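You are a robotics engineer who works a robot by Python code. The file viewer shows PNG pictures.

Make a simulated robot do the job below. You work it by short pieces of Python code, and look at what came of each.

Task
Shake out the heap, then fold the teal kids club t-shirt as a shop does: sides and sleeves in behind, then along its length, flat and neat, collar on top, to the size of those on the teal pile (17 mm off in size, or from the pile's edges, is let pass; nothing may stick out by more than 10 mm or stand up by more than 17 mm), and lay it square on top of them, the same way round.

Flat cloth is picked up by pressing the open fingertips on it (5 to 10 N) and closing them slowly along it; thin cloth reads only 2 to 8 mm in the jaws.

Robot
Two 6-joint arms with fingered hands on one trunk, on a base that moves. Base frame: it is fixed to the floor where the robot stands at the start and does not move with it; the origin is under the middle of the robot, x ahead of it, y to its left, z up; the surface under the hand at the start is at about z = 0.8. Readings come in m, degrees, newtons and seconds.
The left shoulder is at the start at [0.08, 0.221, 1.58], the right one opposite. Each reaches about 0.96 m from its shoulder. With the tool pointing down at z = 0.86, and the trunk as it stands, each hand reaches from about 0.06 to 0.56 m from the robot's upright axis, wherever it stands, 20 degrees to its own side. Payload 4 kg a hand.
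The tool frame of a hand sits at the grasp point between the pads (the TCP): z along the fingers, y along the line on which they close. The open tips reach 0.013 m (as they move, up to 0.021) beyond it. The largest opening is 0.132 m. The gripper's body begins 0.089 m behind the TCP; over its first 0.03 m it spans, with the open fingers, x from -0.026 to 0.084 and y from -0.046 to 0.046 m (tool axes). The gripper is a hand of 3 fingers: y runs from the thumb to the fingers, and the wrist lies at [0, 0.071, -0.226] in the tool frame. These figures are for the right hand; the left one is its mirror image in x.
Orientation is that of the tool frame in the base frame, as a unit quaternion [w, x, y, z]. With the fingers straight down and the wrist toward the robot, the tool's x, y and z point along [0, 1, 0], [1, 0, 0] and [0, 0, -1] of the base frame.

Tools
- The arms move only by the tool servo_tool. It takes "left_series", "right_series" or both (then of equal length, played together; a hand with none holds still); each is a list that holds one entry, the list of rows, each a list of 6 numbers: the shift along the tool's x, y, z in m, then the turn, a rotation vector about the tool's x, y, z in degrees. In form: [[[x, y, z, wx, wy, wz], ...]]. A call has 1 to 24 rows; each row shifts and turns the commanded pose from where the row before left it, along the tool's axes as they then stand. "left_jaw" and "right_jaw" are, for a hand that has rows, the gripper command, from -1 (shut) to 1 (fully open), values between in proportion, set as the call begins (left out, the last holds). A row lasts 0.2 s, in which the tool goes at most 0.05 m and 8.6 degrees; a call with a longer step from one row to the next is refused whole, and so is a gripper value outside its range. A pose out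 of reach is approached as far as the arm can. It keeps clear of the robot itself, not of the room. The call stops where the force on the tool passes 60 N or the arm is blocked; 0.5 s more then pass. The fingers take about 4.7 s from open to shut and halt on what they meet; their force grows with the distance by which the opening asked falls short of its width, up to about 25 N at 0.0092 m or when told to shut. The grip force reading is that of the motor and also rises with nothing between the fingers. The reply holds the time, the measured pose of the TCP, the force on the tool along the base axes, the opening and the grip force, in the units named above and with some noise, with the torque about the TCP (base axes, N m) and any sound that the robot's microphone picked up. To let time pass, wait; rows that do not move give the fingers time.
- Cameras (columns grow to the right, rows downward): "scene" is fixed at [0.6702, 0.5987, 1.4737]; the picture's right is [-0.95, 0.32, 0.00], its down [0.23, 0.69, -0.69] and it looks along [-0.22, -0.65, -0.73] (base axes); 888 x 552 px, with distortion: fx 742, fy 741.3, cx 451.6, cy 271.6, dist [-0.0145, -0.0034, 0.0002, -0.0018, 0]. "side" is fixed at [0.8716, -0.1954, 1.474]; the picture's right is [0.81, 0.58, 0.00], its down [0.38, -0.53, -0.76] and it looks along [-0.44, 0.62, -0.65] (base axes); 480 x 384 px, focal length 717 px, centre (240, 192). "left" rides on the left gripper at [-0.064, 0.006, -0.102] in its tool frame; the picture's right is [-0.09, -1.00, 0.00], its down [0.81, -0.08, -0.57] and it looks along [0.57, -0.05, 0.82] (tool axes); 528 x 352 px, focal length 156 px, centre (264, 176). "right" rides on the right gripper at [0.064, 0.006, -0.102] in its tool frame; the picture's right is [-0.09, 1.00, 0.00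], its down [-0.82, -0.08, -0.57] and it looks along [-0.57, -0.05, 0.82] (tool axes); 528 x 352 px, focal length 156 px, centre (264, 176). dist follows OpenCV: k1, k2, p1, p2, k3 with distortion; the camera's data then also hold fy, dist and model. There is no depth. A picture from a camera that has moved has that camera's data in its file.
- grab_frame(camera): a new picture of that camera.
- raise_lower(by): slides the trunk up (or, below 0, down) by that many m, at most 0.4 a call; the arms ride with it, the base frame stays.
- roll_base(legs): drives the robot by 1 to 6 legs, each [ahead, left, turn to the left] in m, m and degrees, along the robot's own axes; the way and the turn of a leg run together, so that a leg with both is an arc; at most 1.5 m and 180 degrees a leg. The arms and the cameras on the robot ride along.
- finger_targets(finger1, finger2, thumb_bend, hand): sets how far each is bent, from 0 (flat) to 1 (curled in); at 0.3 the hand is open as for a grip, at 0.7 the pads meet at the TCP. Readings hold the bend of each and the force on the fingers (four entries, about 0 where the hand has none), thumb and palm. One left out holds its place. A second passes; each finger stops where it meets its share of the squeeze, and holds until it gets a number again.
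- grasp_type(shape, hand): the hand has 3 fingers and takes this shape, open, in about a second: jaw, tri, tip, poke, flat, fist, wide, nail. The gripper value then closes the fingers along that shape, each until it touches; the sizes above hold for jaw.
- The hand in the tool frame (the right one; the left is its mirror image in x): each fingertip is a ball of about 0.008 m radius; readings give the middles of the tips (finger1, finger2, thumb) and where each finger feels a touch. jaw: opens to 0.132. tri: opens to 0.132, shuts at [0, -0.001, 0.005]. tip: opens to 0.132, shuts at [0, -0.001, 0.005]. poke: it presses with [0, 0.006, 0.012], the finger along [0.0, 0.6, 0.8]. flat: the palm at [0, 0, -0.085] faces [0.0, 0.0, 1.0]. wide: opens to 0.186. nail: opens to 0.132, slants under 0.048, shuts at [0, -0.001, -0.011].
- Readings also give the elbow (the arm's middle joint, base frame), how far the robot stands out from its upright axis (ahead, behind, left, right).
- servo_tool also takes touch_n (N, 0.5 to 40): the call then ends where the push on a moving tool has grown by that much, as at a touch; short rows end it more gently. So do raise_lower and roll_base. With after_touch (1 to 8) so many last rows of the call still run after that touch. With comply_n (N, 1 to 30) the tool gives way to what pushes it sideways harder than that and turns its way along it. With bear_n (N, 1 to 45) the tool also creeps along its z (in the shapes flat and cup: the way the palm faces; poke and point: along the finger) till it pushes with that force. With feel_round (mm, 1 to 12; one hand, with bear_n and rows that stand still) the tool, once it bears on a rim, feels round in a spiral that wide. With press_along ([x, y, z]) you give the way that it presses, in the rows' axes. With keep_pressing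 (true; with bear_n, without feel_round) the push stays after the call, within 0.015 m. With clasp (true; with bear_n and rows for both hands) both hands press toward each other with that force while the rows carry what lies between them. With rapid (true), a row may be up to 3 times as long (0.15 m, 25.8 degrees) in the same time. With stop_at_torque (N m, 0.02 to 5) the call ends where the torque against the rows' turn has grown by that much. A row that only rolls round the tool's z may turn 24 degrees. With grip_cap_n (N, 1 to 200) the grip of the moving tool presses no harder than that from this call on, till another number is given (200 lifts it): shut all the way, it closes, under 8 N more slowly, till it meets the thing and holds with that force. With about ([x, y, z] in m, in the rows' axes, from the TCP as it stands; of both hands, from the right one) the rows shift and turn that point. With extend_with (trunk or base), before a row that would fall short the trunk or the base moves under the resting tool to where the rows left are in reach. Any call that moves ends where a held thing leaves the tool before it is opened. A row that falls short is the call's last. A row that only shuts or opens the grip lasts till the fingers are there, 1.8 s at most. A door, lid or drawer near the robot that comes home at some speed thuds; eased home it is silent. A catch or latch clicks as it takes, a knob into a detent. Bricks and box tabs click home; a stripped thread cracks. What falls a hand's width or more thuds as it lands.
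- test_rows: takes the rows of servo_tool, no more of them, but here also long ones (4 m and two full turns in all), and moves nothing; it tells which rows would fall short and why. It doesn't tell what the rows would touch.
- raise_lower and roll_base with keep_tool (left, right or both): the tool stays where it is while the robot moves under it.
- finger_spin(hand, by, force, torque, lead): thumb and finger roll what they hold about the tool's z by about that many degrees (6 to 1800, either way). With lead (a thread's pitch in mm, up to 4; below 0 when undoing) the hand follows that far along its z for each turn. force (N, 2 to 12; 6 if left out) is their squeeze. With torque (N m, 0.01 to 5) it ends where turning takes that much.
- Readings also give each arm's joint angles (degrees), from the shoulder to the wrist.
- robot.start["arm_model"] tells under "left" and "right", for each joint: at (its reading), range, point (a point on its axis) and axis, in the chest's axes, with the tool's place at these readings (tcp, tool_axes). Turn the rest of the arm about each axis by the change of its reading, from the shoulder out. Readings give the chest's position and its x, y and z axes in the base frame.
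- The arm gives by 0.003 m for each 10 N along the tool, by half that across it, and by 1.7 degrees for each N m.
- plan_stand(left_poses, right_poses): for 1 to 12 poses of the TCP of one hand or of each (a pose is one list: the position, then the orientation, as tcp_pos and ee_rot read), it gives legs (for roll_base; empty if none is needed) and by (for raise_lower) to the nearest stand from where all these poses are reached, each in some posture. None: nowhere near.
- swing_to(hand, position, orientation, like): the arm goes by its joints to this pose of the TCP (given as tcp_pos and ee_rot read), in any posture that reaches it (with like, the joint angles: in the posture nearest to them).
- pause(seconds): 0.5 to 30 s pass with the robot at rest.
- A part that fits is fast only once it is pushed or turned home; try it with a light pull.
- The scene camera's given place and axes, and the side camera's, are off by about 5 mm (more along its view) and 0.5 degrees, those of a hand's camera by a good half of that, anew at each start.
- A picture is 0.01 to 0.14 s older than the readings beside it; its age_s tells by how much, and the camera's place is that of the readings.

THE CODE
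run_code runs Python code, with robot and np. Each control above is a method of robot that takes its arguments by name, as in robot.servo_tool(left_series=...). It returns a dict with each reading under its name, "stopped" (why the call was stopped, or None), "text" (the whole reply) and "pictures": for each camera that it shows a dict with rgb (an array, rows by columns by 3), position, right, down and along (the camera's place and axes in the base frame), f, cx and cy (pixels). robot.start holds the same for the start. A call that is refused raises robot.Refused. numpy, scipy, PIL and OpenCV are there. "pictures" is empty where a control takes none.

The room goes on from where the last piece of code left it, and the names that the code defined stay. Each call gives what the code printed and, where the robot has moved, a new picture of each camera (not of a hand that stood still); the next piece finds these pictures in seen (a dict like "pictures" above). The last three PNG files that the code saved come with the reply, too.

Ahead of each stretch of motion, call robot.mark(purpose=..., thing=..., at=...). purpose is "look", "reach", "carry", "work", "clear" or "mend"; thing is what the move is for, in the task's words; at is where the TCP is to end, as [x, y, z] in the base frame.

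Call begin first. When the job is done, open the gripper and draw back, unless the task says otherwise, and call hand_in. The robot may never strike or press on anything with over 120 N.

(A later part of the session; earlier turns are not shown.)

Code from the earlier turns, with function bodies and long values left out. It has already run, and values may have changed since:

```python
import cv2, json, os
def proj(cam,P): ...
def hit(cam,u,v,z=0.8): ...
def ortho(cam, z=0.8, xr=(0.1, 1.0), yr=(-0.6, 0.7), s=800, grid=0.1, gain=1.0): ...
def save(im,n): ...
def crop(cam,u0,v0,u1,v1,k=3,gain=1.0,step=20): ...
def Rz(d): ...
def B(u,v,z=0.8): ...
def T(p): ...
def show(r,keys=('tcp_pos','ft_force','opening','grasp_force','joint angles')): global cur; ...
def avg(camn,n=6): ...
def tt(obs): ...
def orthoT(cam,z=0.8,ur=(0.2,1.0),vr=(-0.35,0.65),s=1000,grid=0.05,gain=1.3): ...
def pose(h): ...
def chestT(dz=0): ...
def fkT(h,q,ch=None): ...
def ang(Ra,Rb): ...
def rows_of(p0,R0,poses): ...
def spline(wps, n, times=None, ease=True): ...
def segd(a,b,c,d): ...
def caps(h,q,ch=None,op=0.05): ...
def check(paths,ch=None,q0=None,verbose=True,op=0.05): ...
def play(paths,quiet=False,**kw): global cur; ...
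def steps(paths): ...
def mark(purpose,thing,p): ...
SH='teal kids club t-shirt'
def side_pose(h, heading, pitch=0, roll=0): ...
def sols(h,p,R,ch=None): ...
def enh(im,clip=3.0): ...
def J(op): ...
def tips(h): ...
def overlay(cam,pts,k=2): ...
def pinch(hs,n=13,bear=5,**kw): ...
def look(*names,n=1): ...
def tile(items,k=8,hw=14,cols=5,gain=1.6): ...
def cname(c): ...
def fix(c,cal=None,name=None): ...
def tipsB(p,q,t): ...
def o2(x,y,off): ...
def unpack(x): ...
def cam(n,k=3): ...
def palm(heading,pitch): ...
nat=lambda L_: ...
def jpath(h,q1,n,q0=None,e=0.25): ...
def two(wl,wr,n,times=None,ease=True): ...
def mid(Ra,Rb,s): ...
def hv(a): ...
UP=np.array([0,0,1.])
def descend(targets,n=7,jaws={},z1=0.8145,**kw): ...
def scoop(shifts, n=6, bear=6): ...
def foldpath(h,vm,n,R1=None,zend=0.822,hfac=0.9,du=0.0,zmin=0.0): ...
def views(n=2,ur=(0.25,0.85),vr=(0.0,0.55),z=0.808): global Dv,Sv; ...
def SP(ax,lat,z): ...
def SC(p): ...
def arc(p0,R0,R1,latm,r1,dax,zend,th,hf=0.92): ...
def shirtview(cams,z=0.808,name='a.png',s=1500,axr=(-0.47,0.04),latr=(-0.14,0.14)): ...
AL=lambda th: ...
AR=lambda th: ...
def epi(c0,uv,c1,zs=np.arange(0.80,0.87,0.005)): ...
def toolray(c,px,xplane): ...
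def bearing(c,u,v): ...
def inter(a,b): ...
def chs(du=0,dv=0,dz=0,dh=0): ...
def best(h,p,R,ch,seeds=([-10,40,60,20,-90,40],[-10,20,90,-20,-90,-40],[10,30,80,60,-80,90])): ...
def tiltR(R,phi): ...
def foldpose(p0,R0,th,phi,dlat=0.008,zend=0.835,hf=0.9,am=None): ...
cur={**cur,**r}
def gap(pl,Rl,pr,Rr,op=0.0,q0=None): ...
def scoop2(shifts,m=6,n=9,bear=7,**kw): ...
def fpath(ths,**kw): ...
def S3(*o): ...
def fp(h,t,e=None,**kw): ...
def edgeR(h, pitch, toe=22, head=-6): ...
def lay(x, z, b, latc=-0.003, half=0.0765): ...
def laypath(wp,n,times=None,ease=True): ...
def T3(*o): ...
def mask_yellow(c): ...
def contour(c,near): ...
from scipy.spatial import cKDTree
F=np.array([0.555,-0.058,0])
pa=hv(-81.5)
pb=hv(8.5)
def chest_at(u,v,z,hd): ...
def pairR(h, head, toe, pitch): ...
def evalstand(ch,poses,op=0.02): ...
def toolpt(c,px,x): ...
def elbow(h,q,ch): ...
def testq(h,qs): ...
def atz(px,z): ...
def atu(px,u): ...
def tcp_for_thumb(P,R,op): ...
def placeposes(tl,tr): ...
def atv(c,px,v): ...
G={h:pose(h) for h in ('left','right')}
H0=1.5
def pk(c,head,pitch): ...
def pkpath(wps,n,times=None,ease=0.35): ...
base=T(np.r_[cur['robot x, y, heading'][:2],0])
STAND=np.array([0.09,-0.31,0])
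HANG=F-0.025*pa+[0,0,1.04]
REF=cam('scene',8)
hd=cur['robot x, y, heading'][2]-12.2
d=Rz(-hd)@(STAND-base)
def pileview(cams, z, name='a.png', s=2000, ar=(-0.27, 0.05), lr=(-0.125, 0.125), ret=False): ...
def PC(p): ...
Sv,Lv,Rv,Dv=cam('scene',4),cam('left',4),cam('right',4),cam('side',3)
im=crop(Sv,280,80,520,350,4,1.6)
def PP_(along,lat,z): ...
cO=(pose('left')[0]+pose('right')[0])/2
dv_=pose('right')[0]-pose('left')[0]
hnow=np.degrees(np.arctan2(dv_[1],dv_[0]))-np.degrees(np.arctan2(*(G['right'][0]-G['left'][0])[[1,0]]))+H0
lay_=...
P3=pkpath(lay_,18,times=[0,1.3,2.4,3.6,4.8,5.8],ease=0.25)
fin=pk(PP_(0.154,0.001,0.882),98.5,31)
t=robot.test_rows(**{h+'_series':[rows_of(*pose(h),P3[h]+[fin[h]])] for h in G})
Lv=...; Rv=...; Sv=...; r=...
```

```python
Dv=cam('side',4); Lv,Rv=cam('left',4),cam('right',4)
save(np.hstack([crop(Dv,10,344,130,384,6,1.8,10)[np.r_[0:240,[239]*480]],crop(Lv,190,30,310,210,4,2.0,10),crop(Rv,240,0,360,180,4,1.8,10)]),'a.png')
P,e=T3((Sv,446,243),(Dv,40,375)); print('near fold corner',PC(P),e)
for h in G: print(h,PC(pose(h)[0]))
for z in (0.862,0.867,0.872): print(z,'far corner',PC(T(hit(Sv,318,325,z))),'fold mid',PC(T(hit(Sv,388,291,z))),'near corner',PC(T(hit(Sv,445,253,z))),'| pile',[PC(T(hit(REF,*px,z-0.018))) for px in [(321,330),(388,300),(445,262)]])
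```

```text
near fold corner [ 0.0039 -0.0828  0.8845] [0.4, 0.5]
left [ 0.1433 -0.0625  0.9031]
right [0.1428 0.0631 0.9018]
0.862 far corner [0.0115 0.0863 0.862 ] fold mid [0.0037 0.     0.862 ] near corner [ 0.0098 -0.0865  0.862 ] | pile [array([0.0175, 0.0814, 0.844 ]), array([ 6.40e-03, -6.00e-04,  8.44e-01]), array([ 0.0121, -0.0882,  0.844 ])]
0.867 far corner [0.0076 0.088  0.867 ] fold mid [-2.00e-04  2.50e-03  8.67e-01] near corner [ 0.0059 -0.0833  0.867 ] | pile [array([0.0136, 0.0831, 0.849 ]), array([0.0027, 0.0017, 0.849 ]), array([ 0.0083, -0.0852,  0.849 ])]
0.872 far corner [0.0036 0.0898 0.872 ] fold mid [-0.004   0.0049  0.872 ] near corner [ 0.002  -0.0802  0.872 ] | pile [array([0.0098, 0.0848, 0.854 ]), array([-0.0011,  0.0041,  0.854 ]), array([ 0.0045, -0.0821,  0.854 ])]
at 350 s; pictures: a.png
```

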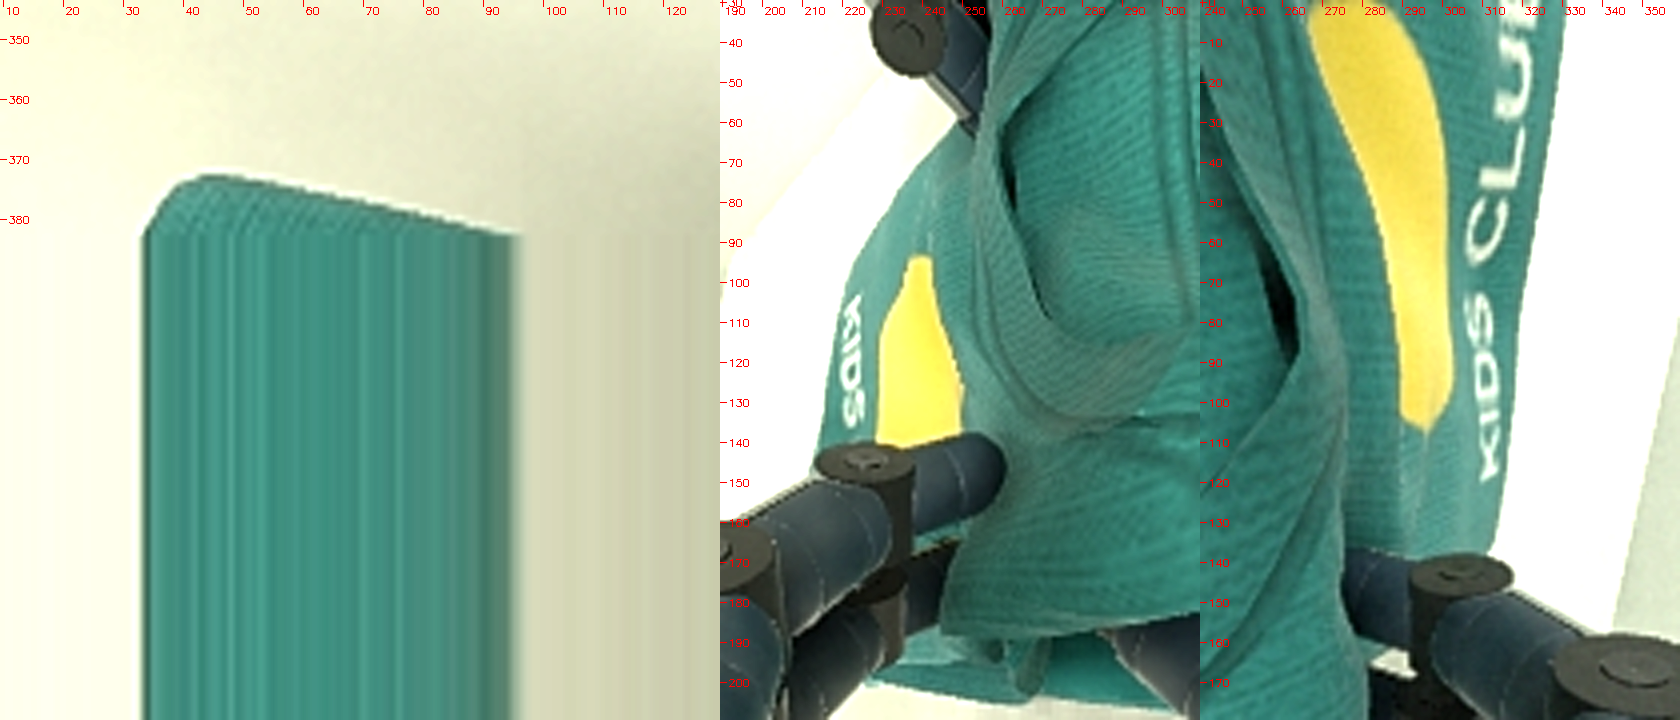

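```python
cO=(pose('left')[0]+pose('right')[0])/2
P4=pkpath([(*cO,98.5,33),(*PP_(0.1455,0.0,0.893),98.5,31.5),(*PP_(0.1465,-0.001,0.884),98.5,30)],5)
for i in range(5):   # near side 2 mm toward the fold, far side 2 mm back
    P4['left'][i]=(P4['left'][i][0]-pa*0.0015*(i+1)/5,P4['left'][i][1]); P4['right'][i]=(P4['right'][i][0]+pa*0.002*(i+1)/5,P4['right'][i][1])
r=play(P4); print(r['left_finger forces'],r['right_finger forces'])
Sv,Lv,Rv,Dv=cam('scene',4),cam('left',2),cam('right',2),cam('side',2)
save(np.hstack([crop(Sv,210,130,480,380,3,1.5),crop(Lv,180,0,430,250,3,2.0)]),'a.png')
pileview([REF,Sv],[0.851,0.871],'b.png')
```

```text
t 351.9 stopped None
  left uvz [ 0.5144 -0.2123  0.8857] {'ft_force': [2.1, -0.7, 5.3], 'opening': 0.0, 'grasp_force': 14.2, 'joint angles': [-47.4, -11.5, 0.0, 100.8, -30.8, -74.6, 115.4]}
  right uvz [ 0.6389 -0.1944  0.8841] {'ft_force': [1.4, 0.7, 1.1], 'opening': 0.0, 'grasp_force': 14.4, 'joint angles': [-21.9, 29.8, 0.0, 54.3, 15.5, -83.8, -81.4]}
  err left [ 0.0008 -0.0012  0.0015] 0.7
  err right [0.001  0.001  0.0003] 0.3
[0.0, 0.0, 0.0, 0.0, 5.5, 0.0] [0.0, 0.1, 0.1, 0.1, 0.0, 0.0]
at 352 s; pictures: scene, right, left, side, a.png, b.png
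```

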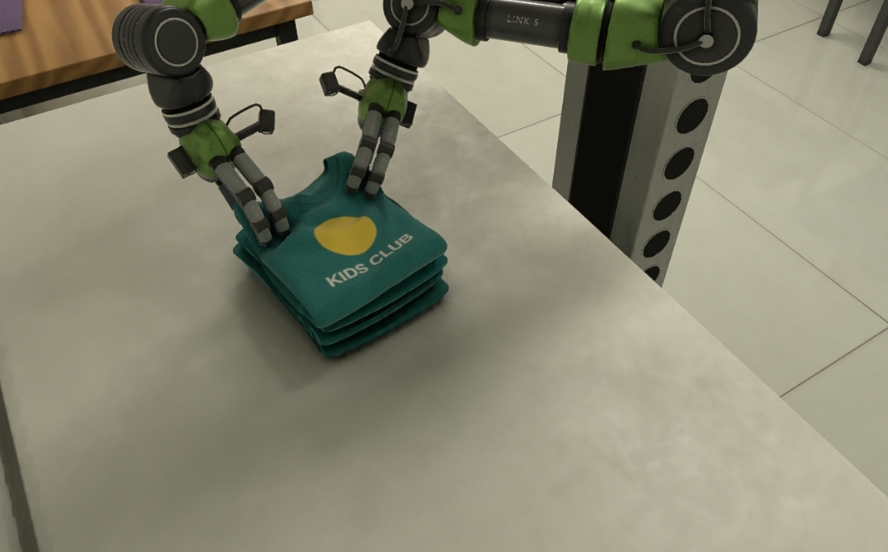

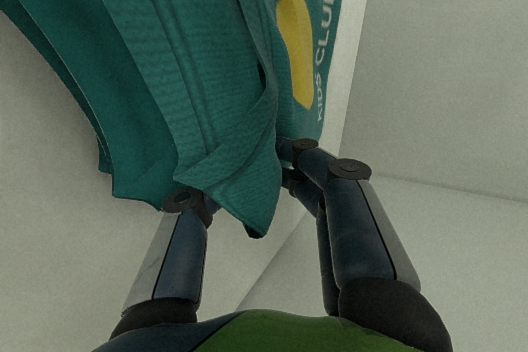

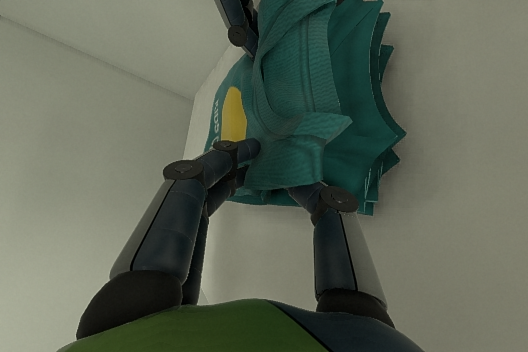

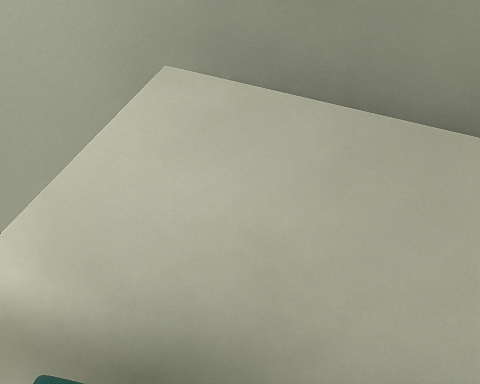

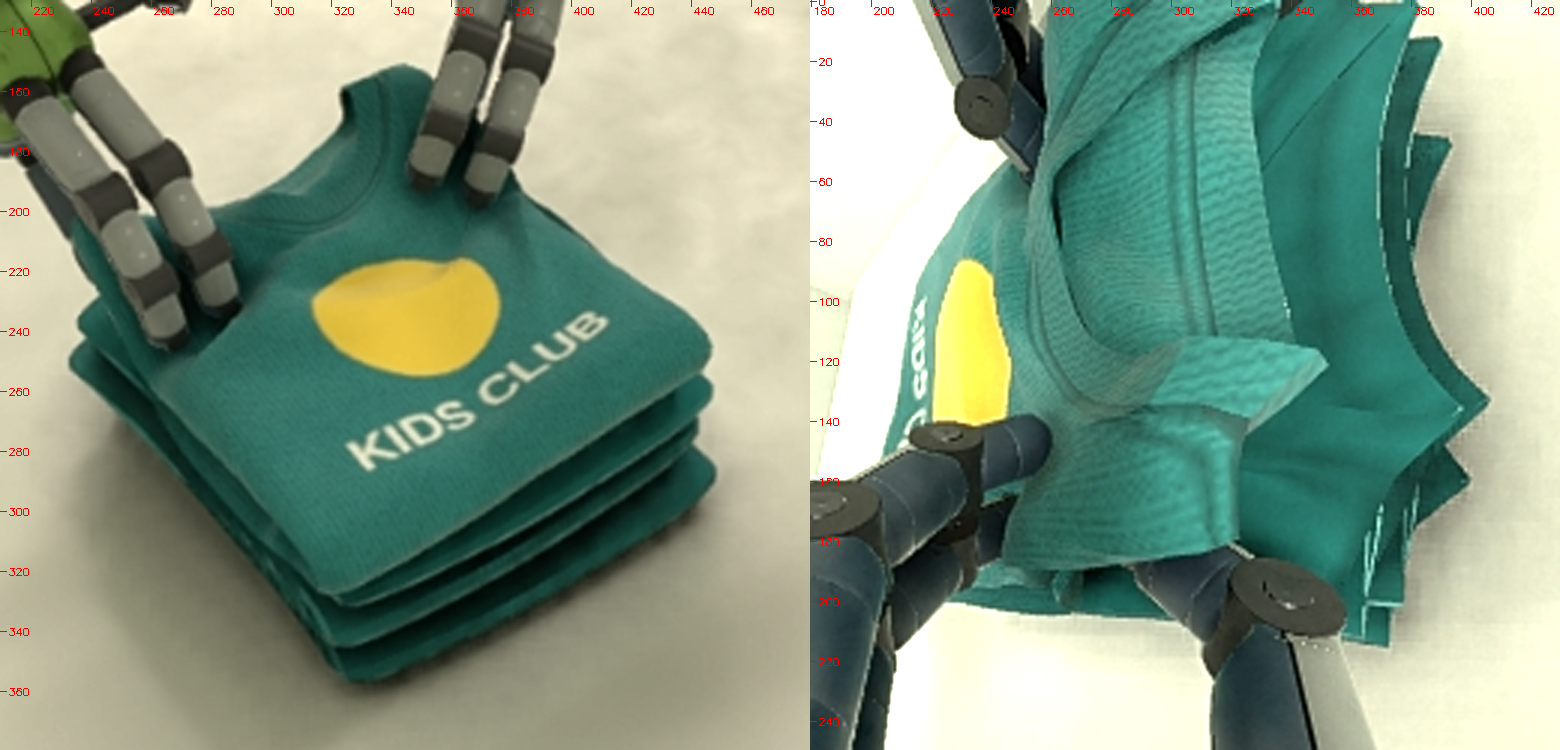

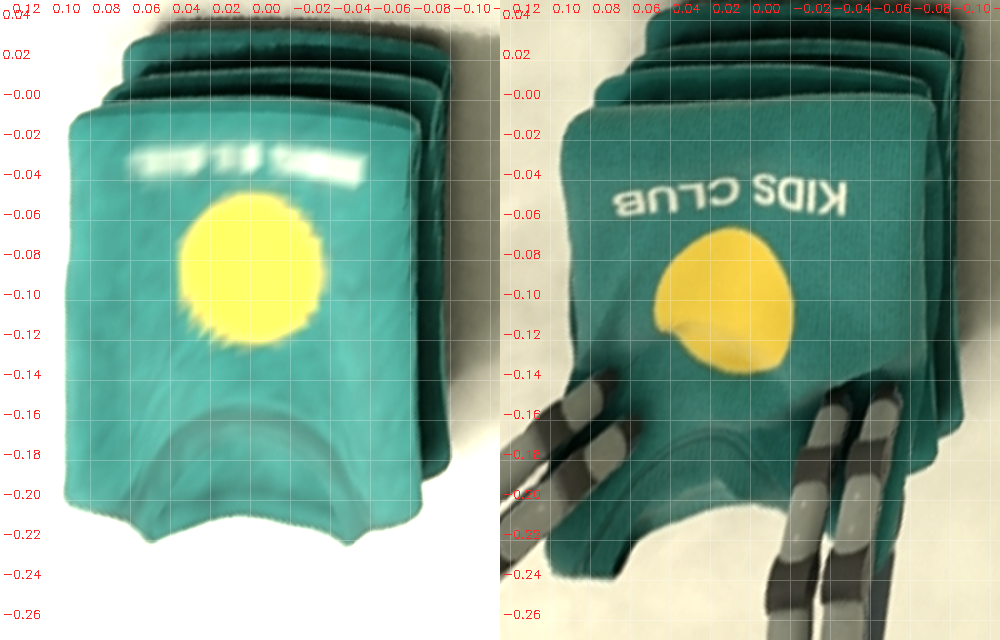

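```python
paths={}
for h,s,up in (('left',-1,0.014),('right',1,0.011)):
    p,R=pose(h)
    ps=[(p+[0,0,up*f],R) for f in (0.5,0.85,1,1,1)]
    q=p+[0,0,up]
    ps+=spline([(q,R),(q+s*pb*0.035+pa*0.008,R),(q+s*pb*0.06+pa*0.018+[0,0,0.004],R),(q+s*pb*0.075+pa*0.025+[0,0,0.025],R)],9,times=[0,1.5,2.4,3.3],ease=False)
    paths[h]=ps
steps(paths); check(paths,op=0.02)
t=robot.test_rows(**{h+'_series':[rows_of(*pose(h),paths[h])] for h in G}); print(t['text'][:300])
if t['text'].startswith('every'):
    mark('clear',SH,paths['right'][-1][0])
    r=play(paths,left_jaw=J(0.021),right_jaw=J(0.021)); print(r['left_fingertips'],r['right_fingertips'])
    Sv,Lv,Rv,Dv=cam('scene',6),cam('left',4),cam('right',4),cam('side',2)
    save(np.hstack([crop(REF,210,130,480,380,3,1.3),crop(Sv,210,130,480,380,3,1.5)]),'a.png')
    pileview([REF,Sv,Lv,Rv],[0.851,0.871,0.871,0.871],'b.png',1500)
```

```text
left 14 max step 0.0125 0.0
right 14 max step 0.0125 0.0
left maxerr 0.0000 at 2 qmin [-62. -13. 102. -33. -87. 114.] qmax [-47. -11. 109. -30. -75. 125.] maxdq 2.3 end [-62. -13. 109. -33. -87. 124.]
right maxerr 0.0000 at 12 qmin [-22.  30.  21.  15. -85. -88.] qmax [-18.  50.  55.  16. -72. -81.] maxdq 6.6 end [-18.  50.  23.  16. -75. -88.]
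arm gap [0.052 2.    1.    1.   ]
every row is in reach
left fingertips at the last pose, as now bent (base frame): [[0.497, -0.142, 0.932], [0.476, -0.134, 0.923], [0.49, -0.15, 0.911]]
right fingertips at the last pose, as now bent (base frame): [[0.728, -0.045, 0.928], [0.751, -0.037, 0.924], [0.744, -0.053, 0.911]]
t 355.5 stopped None
  left uvz [ 0.4433 -0.2473  0.9218] {'ft_force': [1.4, -0.4, -1.6], 'opening': 0.0219, 'grasp_force': 0.1, 'joint angles': [-62.7, -13.4, 0.0, 108.3, -33.3, -87.9, 125.4]}
  right uvz [ 0.7163 -0.2079  0.9195] {'ft_force': [1.7, 0.5, 1.0], 'opening': 0.0226, 'grasp_force': 0.0, 'joint angles': [-18.2, 46.6, 0.0, 30.4, 15.7, -78.0, -86.9]}
  err left [-0.0006  0.0008 -0.0029] 0.5
  err right [-0.0005  0.0002 -0.0006] 0.0
[[-0.0115, 0.018, 0.0052], [0.0124, 0.0179, 0.0051], [-0.0003, -0.0198, 0.0038]] [[0.0119, 0.0191, 0.0049], [-0.0119, 0.0191, 0.005], [0.0, -0.0206, 0.0036]]
at 356 s; pictures: scene, right, left, side, a.png, b.png
```

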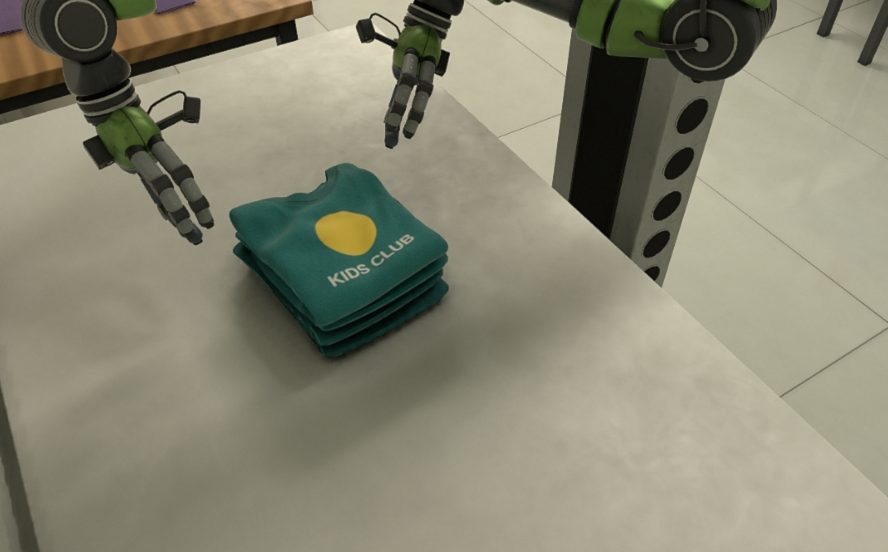

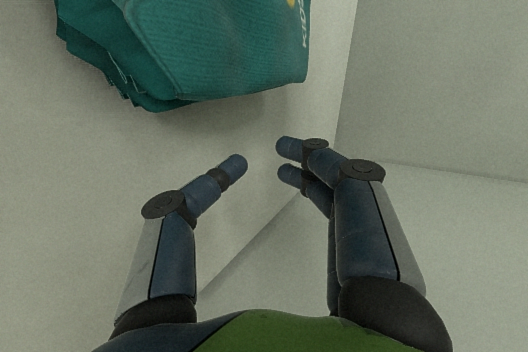

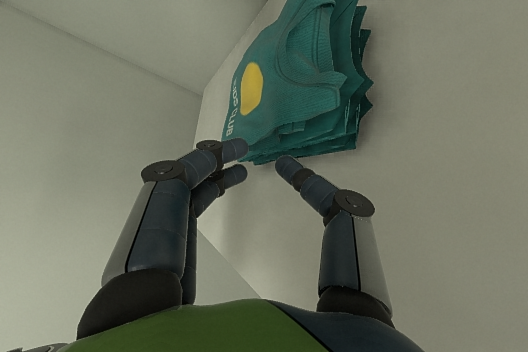

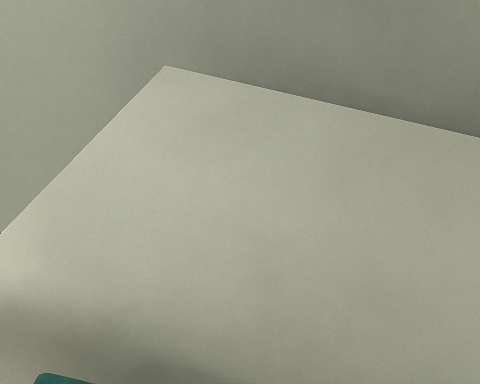

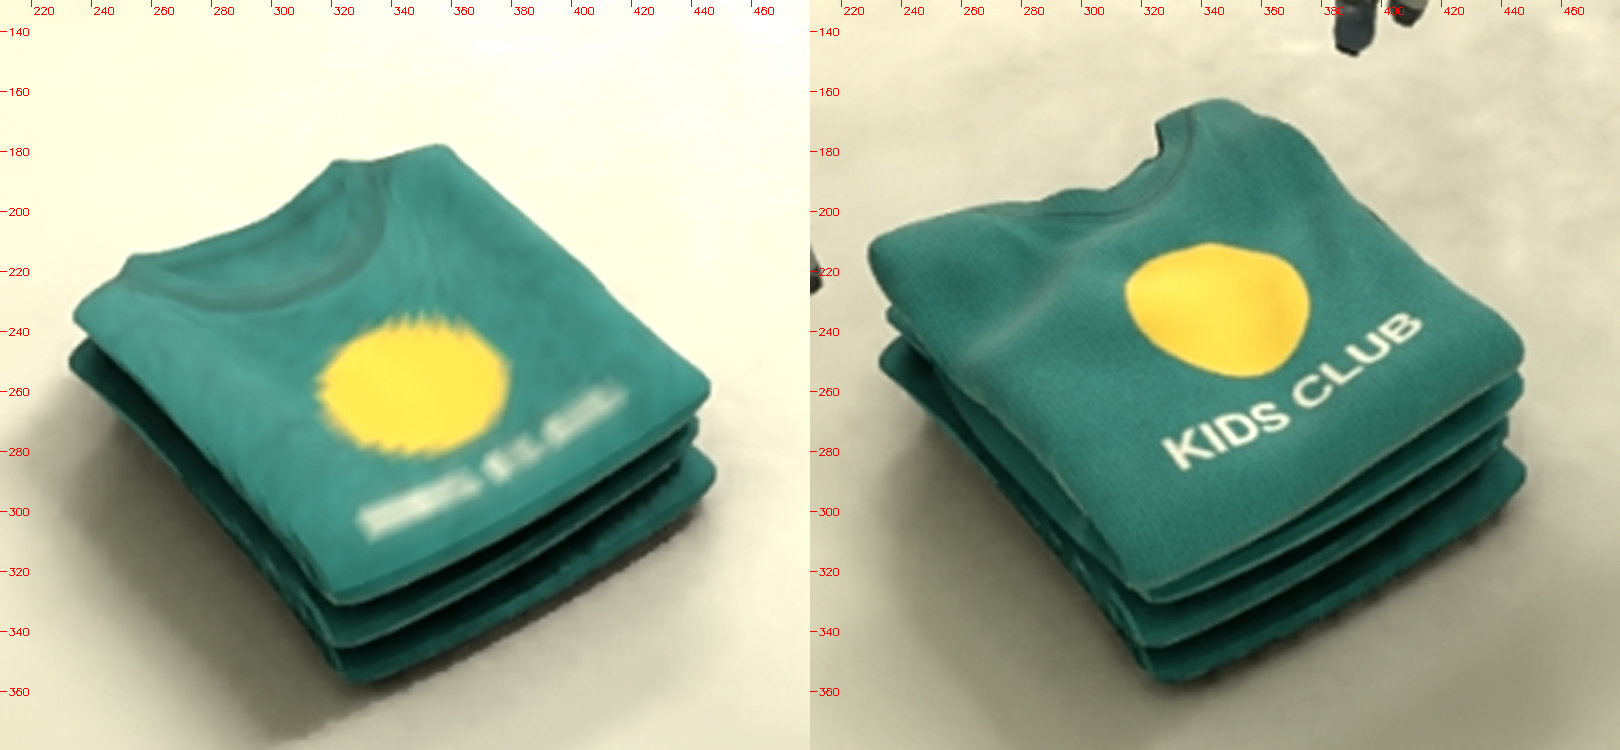

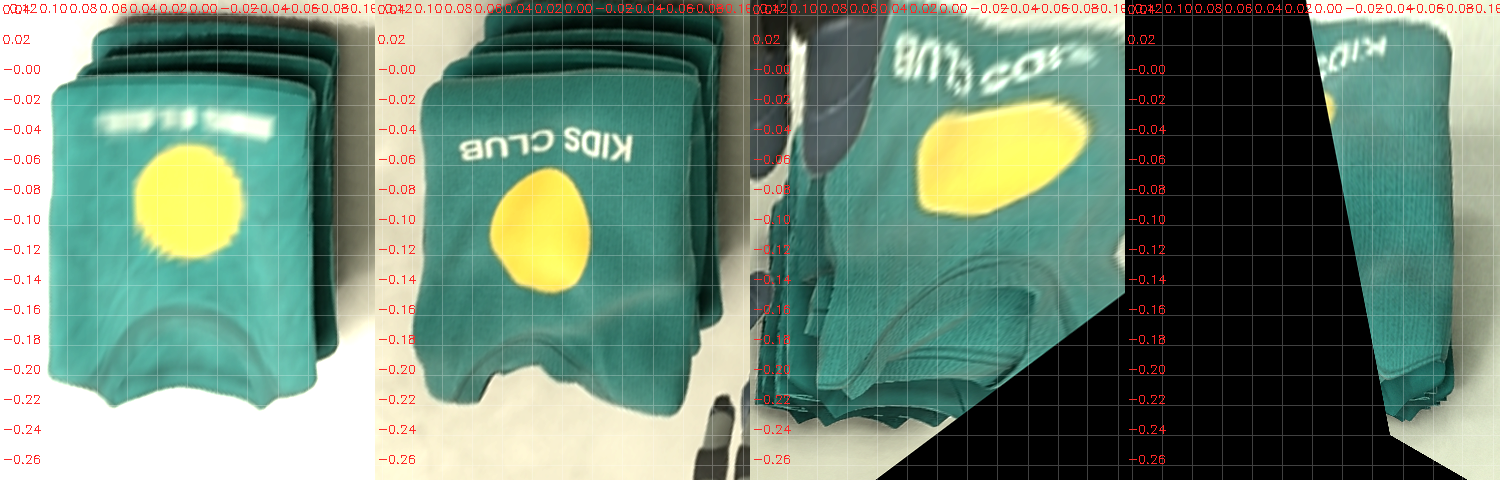

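```python
save(np.hstack([crop(Lv,210,0,390,175,5,2.0,10),crop(Sv,220,150,400,325,5,1.6,10)]),'a.png')
save(crop(Rv,40,0,320,130,5,2.0,10),'b.png')
cons={'S':contour(Sv,(345,232)),'L':contour(Lv,(250,90))}
trees={k:cKDTree(v) for k,v in cons.items()}
def P3_(*o):
    P,e=tt(o); return PC(P),[round(float(np.linalg.norm(a)),1) for a in e]
```

```text
at 356 s; pictures: a.png, b.png
```

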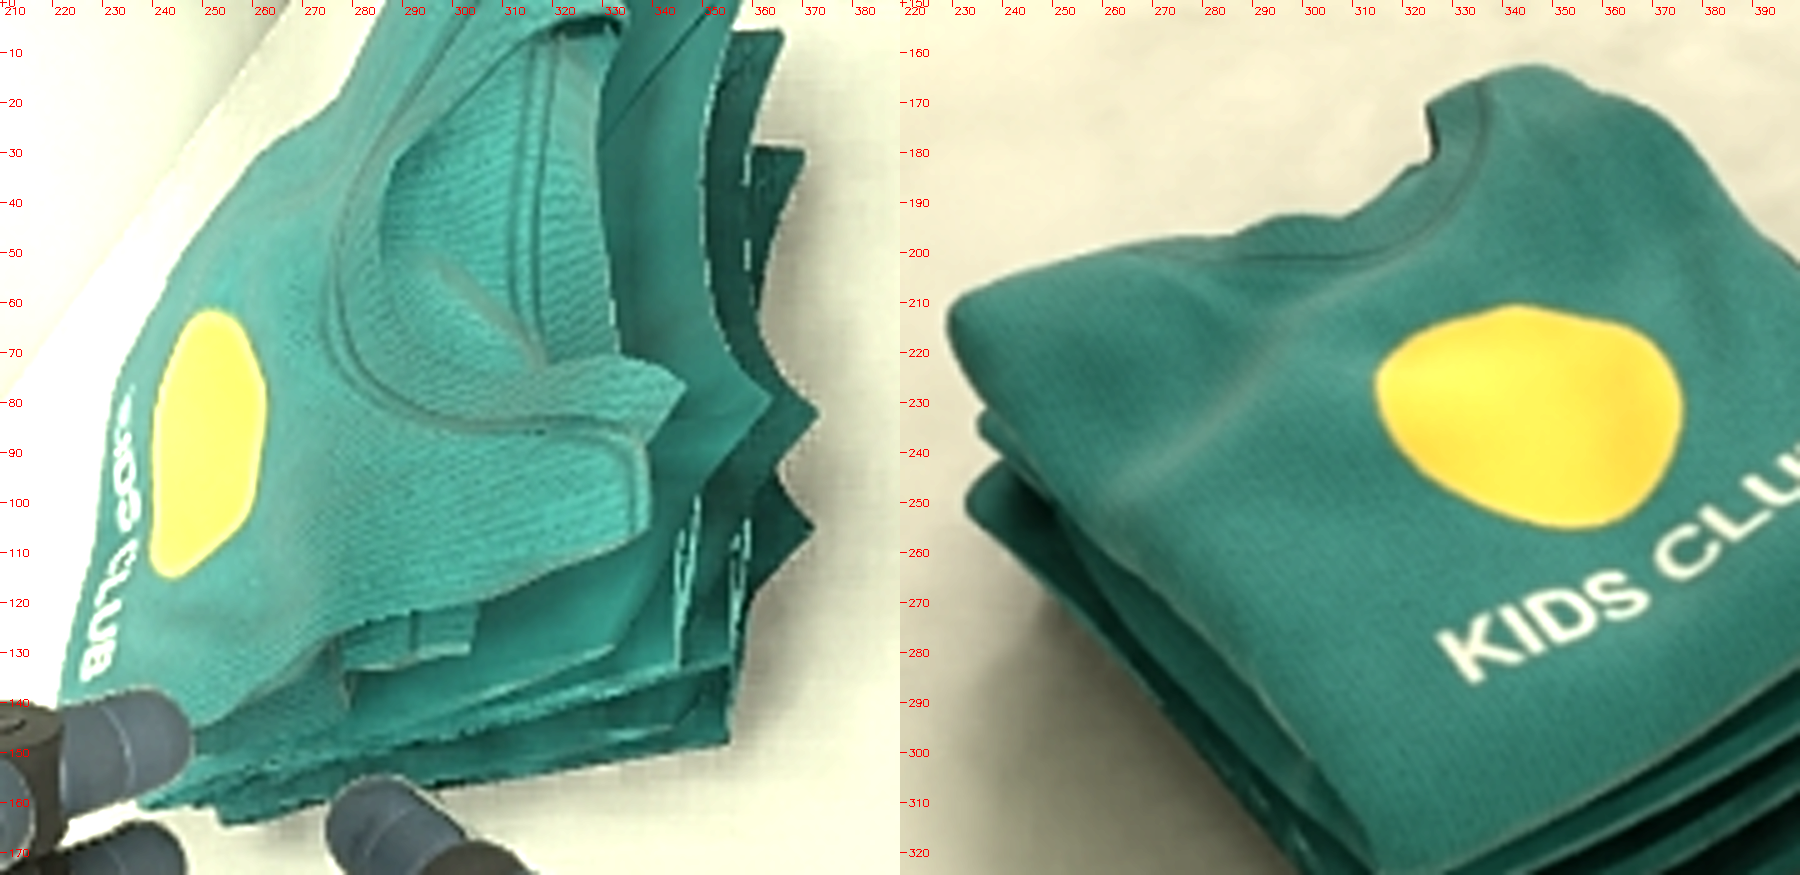

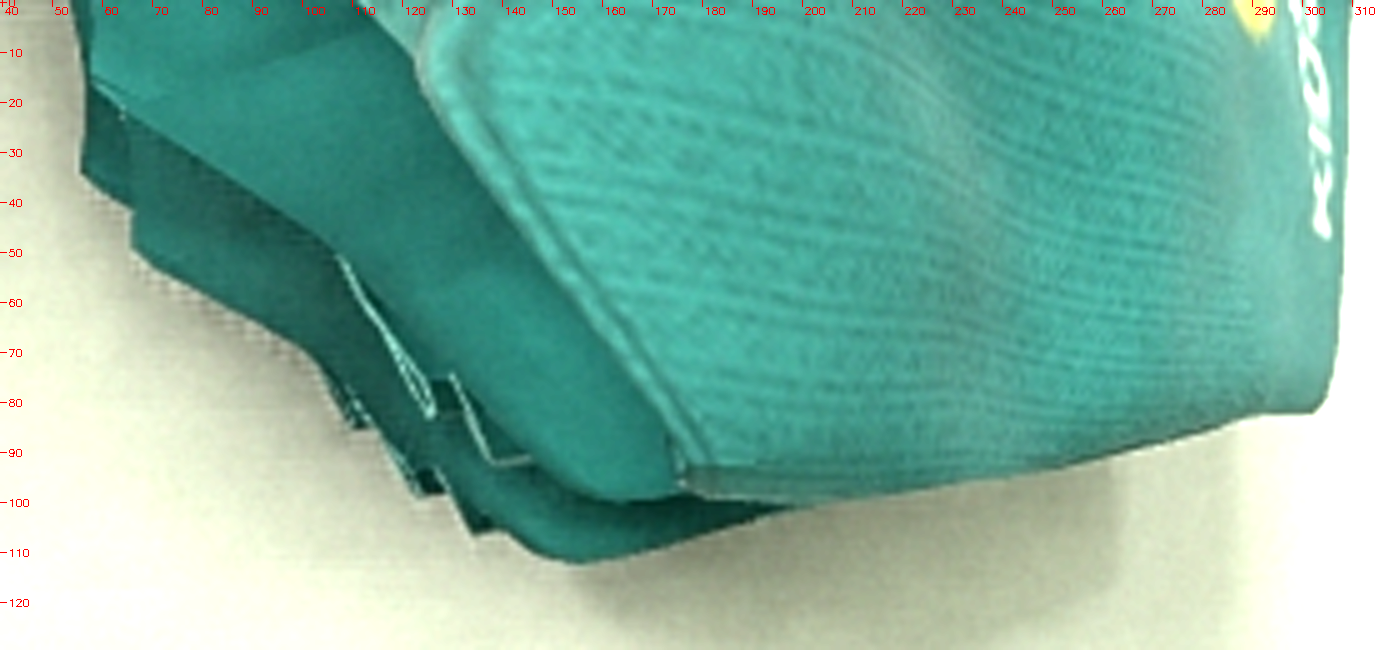

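```python
print('near shoulder',P3_((Lv,339,106),(Sv,347,163)))
print('near collar seam',P3_((Lv,336,87),(Sv,336,166)))
print('near neck tip',P3_((Lv,346,77),(Sv,325,171)))
print('far shoulder',P3_((Rv,177,93),(Sv,230,211)))
print('K',P3_((Rv,304,46),(Sv,335,286)),P3_((Lv,235,77),(Sv,330,277)))
print('B',P3_((Lv,228,135),(Sv,413,238)))
print('front neck apex',P3_((Lv,286,52),(Sv,308,193)), P3_((Lv,277,55),(Sv,312,201)))
for z in (0.858,0.862): print('hem near',PC(T(hit(Lv,303,130,z))),'neck tip',PC(T(hit(Lv,346,77,z))),'back neck',PC(T(hit(Lv,330,40,z))))
print('pile neck tip',PC(T(hit(Lv,363,79,0.853))))
# sun contour: both ray crossings
for px in cons['S'][::len(cons['S'])//12]:
    zs=np.arange(0.865,0.92,0.0005); P=np.array([hit(Sv,*px,z) for z in zs]); e=trees['L'].query(proj(Lv,P))[0]
    loc=[i for i in range(1,len(e)-1) if e[i]<=e[i-1] and e[i]<e[i+1] and e[i]<1.5]
    print(px.round(),[PC(T(P[i])).round(3) for i in loc])
```

```text
near shoulder (array([ 0.2097, -0.0843,  0.8742]), [1.4, 0.8])
near collar seam (array([ 0.2097, -0.0679,  0.8776]), [1.2, 0.6])
near neck tip (array([ 0.216 , -0.0562,  0.8709]), [1.1, 0.6])
far shoulder (array([0.2006, 0.0841, 0.892 ]), [2.1, 0.9])
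K (array([0.0238, 0.0533, 0.8897]), [0.4, 0.4]) (array([0.0379, 0.053 , 0.8931]), [1.9, 2.7])
B (array([ 0.0298, -0.0537,  0.8908]), [1.2, 1.8])
front neck apex (array([ 0.1666, -0.0041,  0.8943]), [1.1, 0.9]) (array([0.1524, 0.0012, 0.895 ]), [1.0, 0.8])
hem near [ 0.1614 -0.0801  0.858 ] neck tip [ 0.2103 -0.0447  0.858 ] back neck [0.1962 0.0126 0.858 ]
hem near [ 0.1645 -0.0828  0.862 ] neck tip [ 0.2119 -0.0485  0.862 ] back neck [0.1982 0.0071 0.862 ]
pile neck tip [ 0.2224 -0.0523  0.853 ]
[341. 211.] [array([ 0.12 , -0.018,  0.89 ]), array([ 0.1  , -0.008,  0.91 ])]
[328. 215.] [array([ 0.122, -0.003,  0.892]), array([0.104, 0.006, 0.91 ])]
[317. 222.] [array([0.116, 0.017, 0.896]), array([0.112, 0.018, 0.9  ]), array([0.107, 0.021, 0.904])]
[317. 234.] [array([0.106, 0.024, 0.888]), array([0.093, 0.03 , 0.901])]
[326. 245.] [array([0.097, 0.019, 0.874]), array([0.076, 0.03 , 0.897])]
[338. 251.] [array([0.086, 0.011, 0.868]), array([0.063, 0.023, 0.892])]
[351. 254.] [array([0.055, 0.012, 0.887])]
[364. 252.] [array([ 0.064, -0.01 ,  0.87 ]), array([ 0.052, -0.003,  0.884])]
[373. 242.] [array([ 0.062, -0.023,  0.88 ]), array([ 0.059, -0.022,  0.882])]
[375. 229.] [array([ 0.071, -0.033,  0.888])]
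[369. 217.] [array([ 0.091, -0.038,  0.89 ]), array([ 0.082, -0.033,  0.898])]
[356. 214.] [array([ 0.108, -0.032,  0.886]), array([ 0.091, -0.022,  0.904])]
[343. 211.] [array([ 0.118, -0.021,  0.89 ]), array([ 0.099, -0.01 ,  0.91 ])]
at 356 s; pictures: none, as the robot has not moved
```

```python
Rf=palm(8.5,29)
mark('work',SH,PP_(0.02,0.036,0.865))
r=robot.grasp_type(shape='flat',hand='left'); cur={**cur,**r}
pl,Rl=pose('left'); pr,Rr=pose('right')
A=PP_(0.021,0.036,0.865); eR=PP_(0.335,0.03,0.95); RRe=palm(100,22)
paths={'left':spline([(pl,Rl),(PP_(0.10,-0.05,0.94),mid(Rl,Rf,0.55)),(A+[0,-0.003,0.05],Rf),(A+[0,0,0.012],Rf)],13,times=[0,1.6,3.1,4.1]),
       'right':spline([(pr,Rr),(PP_(0.27,0.11,0.945),mid(Rr,RRe,0.5)),(eR,RRe)],13,times=[0,1,2])}
steps(paths); check(paths,op=0.02)
t=robot.test_rows(**{h+'_series':[rows_of(*pose(h),paths[h])] for h in G}); print(t['text'][:300])
if t['text'].startswith('every'):
    r=play(paths,quiet=True,right_jaw=J(0.06))
    r=play({'left':[(A+[0,0,d],Rf) for d in (0.008,0.004,0.001,-0.001,-0.003,-0.005,-0.007)]},touch_n=9)
    Sv,Rv=cam('scene',2),cam('right',3)
    save(np.hstack([crop(Sv,210,130,480,380,3,1.5),crop(Rv,130,0,380,250,3,1.8)]),'a.png')
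```

```text
left 13 max step 0.0422 7.24
right 13 max step 0.0194 1.35
left maxerr 0.0000 at 3 qmin [-59. -22. 107. -32. -86.   9.] qmax [  0. -15. 120.  -3. -70. 118.] maxdq 19.1 end [  0. -16. 107.  -3. -70.   9.]
right maxerr 0.0000 at 1 qmin [ -17.   21.   30.   16. -100. -100.] qmax [  2.  47.  73.  28. -78. -88.] maxdq 4.7 end [   2.   21.   73.   28. -100. -100.]
arm gap [0.118 1.    1.    0.   ]
every row is in reach
left fingertips at the last pose, as now bent (base frame): [[0.624, 0.051, 0.89], [0.616, 0.074, 0.891], [0.607, 0.058, 0.898]]
right fingertips at the last pose, as now bent (base frame): [[0.685, -0.236, 0.966], [0.708, -0.227, 0.966], [0.702, -0.246, 0.93]]
  err left [-0.0002 -0.0007  0.0014] 0.4
  err right [-0.0006 -0.0007  0.0004] 0.2
t 361.9 stopped stopped in row 7 (left hand): the force on the tool changed by as much as was asked; the commanded pose now lies on the row's line, as far along as the tool got
  left uvz [ 0.5967 -0.0731  0.8674] {'ft_force': [2.8, 0.2, 5.8], 'opening': 0.0, 'grasp_force': 0.0, 'joint angles': [0.1, -16.3, 0.0, 105.7, -3.6, -68.3, 9.9]}
  right uvz [ 0.6342 -0.3857  0.9503] {'ft_force': [1.5, 0.6, 1.1], 'opening': 0.0595, 'grasp_force': 0.0, 'joint angles': [2.6, 20.3, 0.0, 74.2, 27.7, -100.2, -99.5]}
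  err left [0.003  0.0004 0.0094] 0.4
at 362 s; pictures: scene, right, left, side, a.png
```

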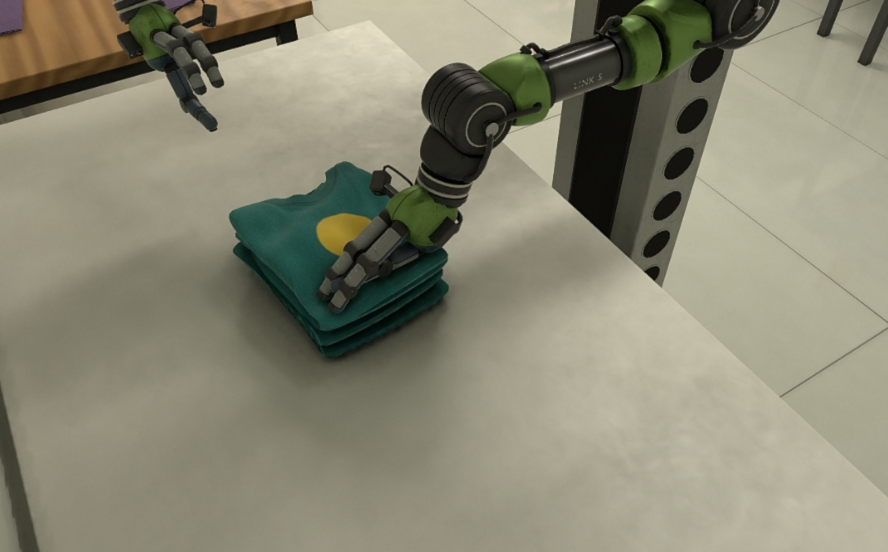

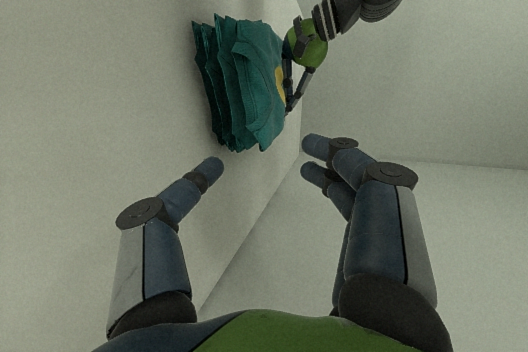

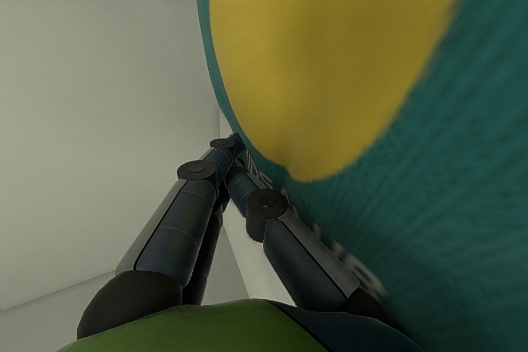

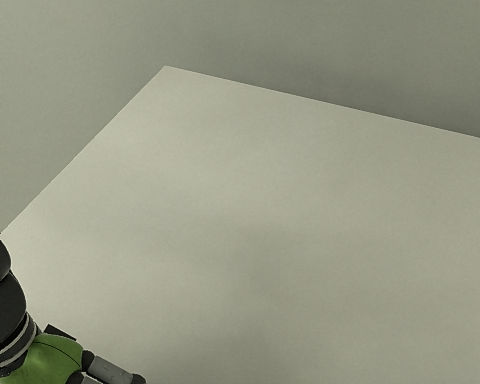

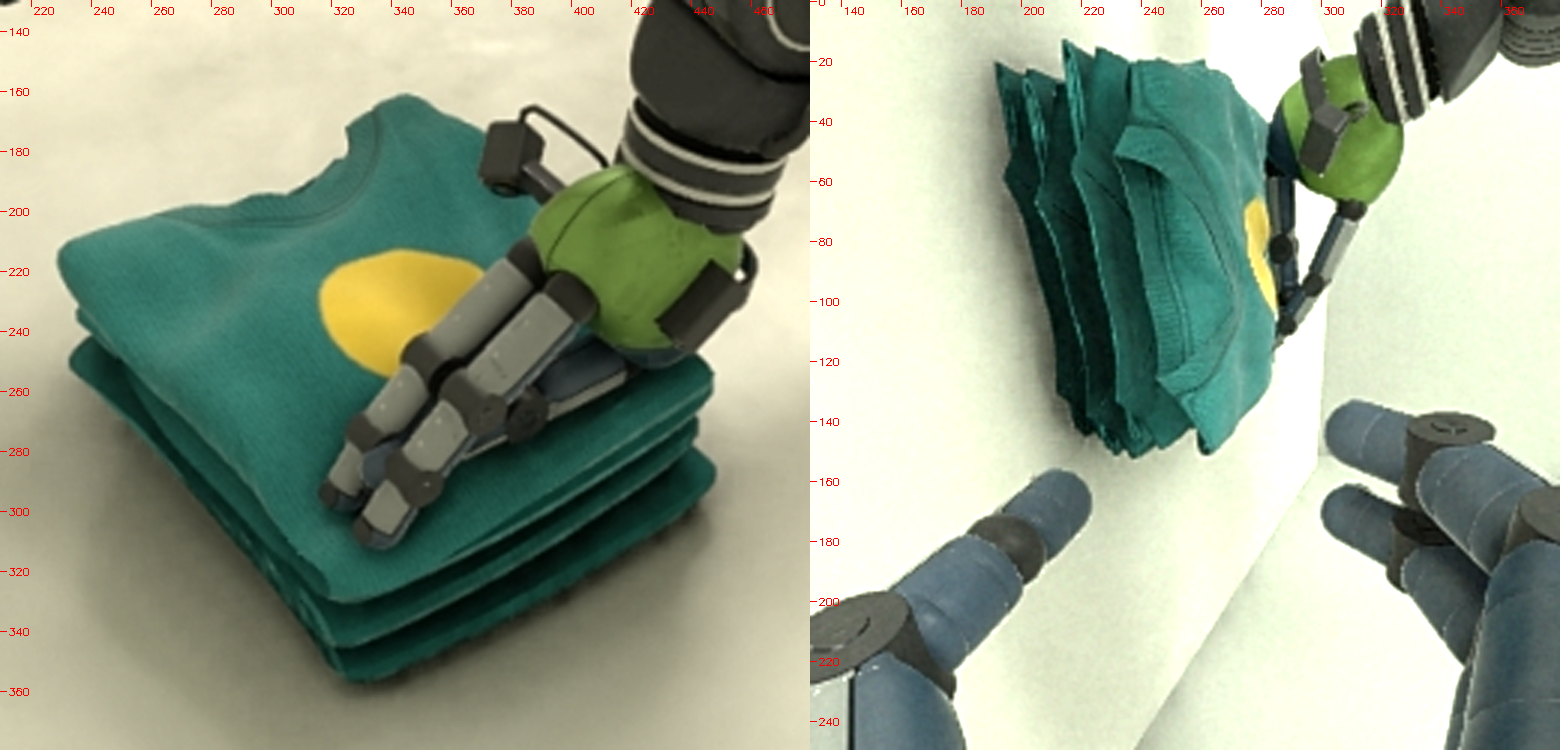

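```python
def pats(spots,dwell=4):
    p,R=pose('left'); ps=[]
    for al,lt,z in spots:
        e=PP_(al,lt,z); hi=0.908
        a=np.r_[p[:2],hi]; b=np.r_[e[:2],hi]
        ps+=[(np.r_[p[:2],(p[2]+hi)/2],Rf),(a*0.85+b*0.15,Rf),((a+b)/2+[0,0,0.003],Rf),(a*0.1+b*0.9-[0,0,0.003],Rf),(np.r_[e[:2],0.885],Rf),(np.r_[e[:2],z+0.008],Rf),(np.r_[e[:2],z+0.002],Rf)]+[(e,Rf)]*dwell
        p=e
    mark('work',SH,e)
    return play({'left':ps})
r=pats([(0.061,0.037,0.8645),(0.101,0.037,0.8645)],dwell=5)
Sv,Rv=cam('scene',2),cam('right',3)
save(np.hstack([crop(Sv,210,130,480,380,3,1.5),crop(Rv,130,0,380,250,3,1.8)]),'a.png')
```

```text
t 367.5 stopped None
  left uvz [ 0.605  -0.1538  0.8673] {'ft_force': [-1.0, -0.2, 13.0], 'opening': 0.0, 'grasp_force': 0.0, 'joint angles': [-15.7, -13.2, 0.0, 102.8, -9.4, -70.1, 26.7]}
  right uvz [ 0.6332 -0.3858  0.9507] {'ft_force': [1.4, 0.1, 1.3], 'opening': 0.0595, 'grasp_force': 0.0, 'joint angles': [2.6, 20.4, 0.0, 74.0, 27.7, -100.1, -99.6]}
  err left [-0.0016 -0.0014  0.0028] 0.6
at 368 s; pictures: scene, left, side, a.png
```

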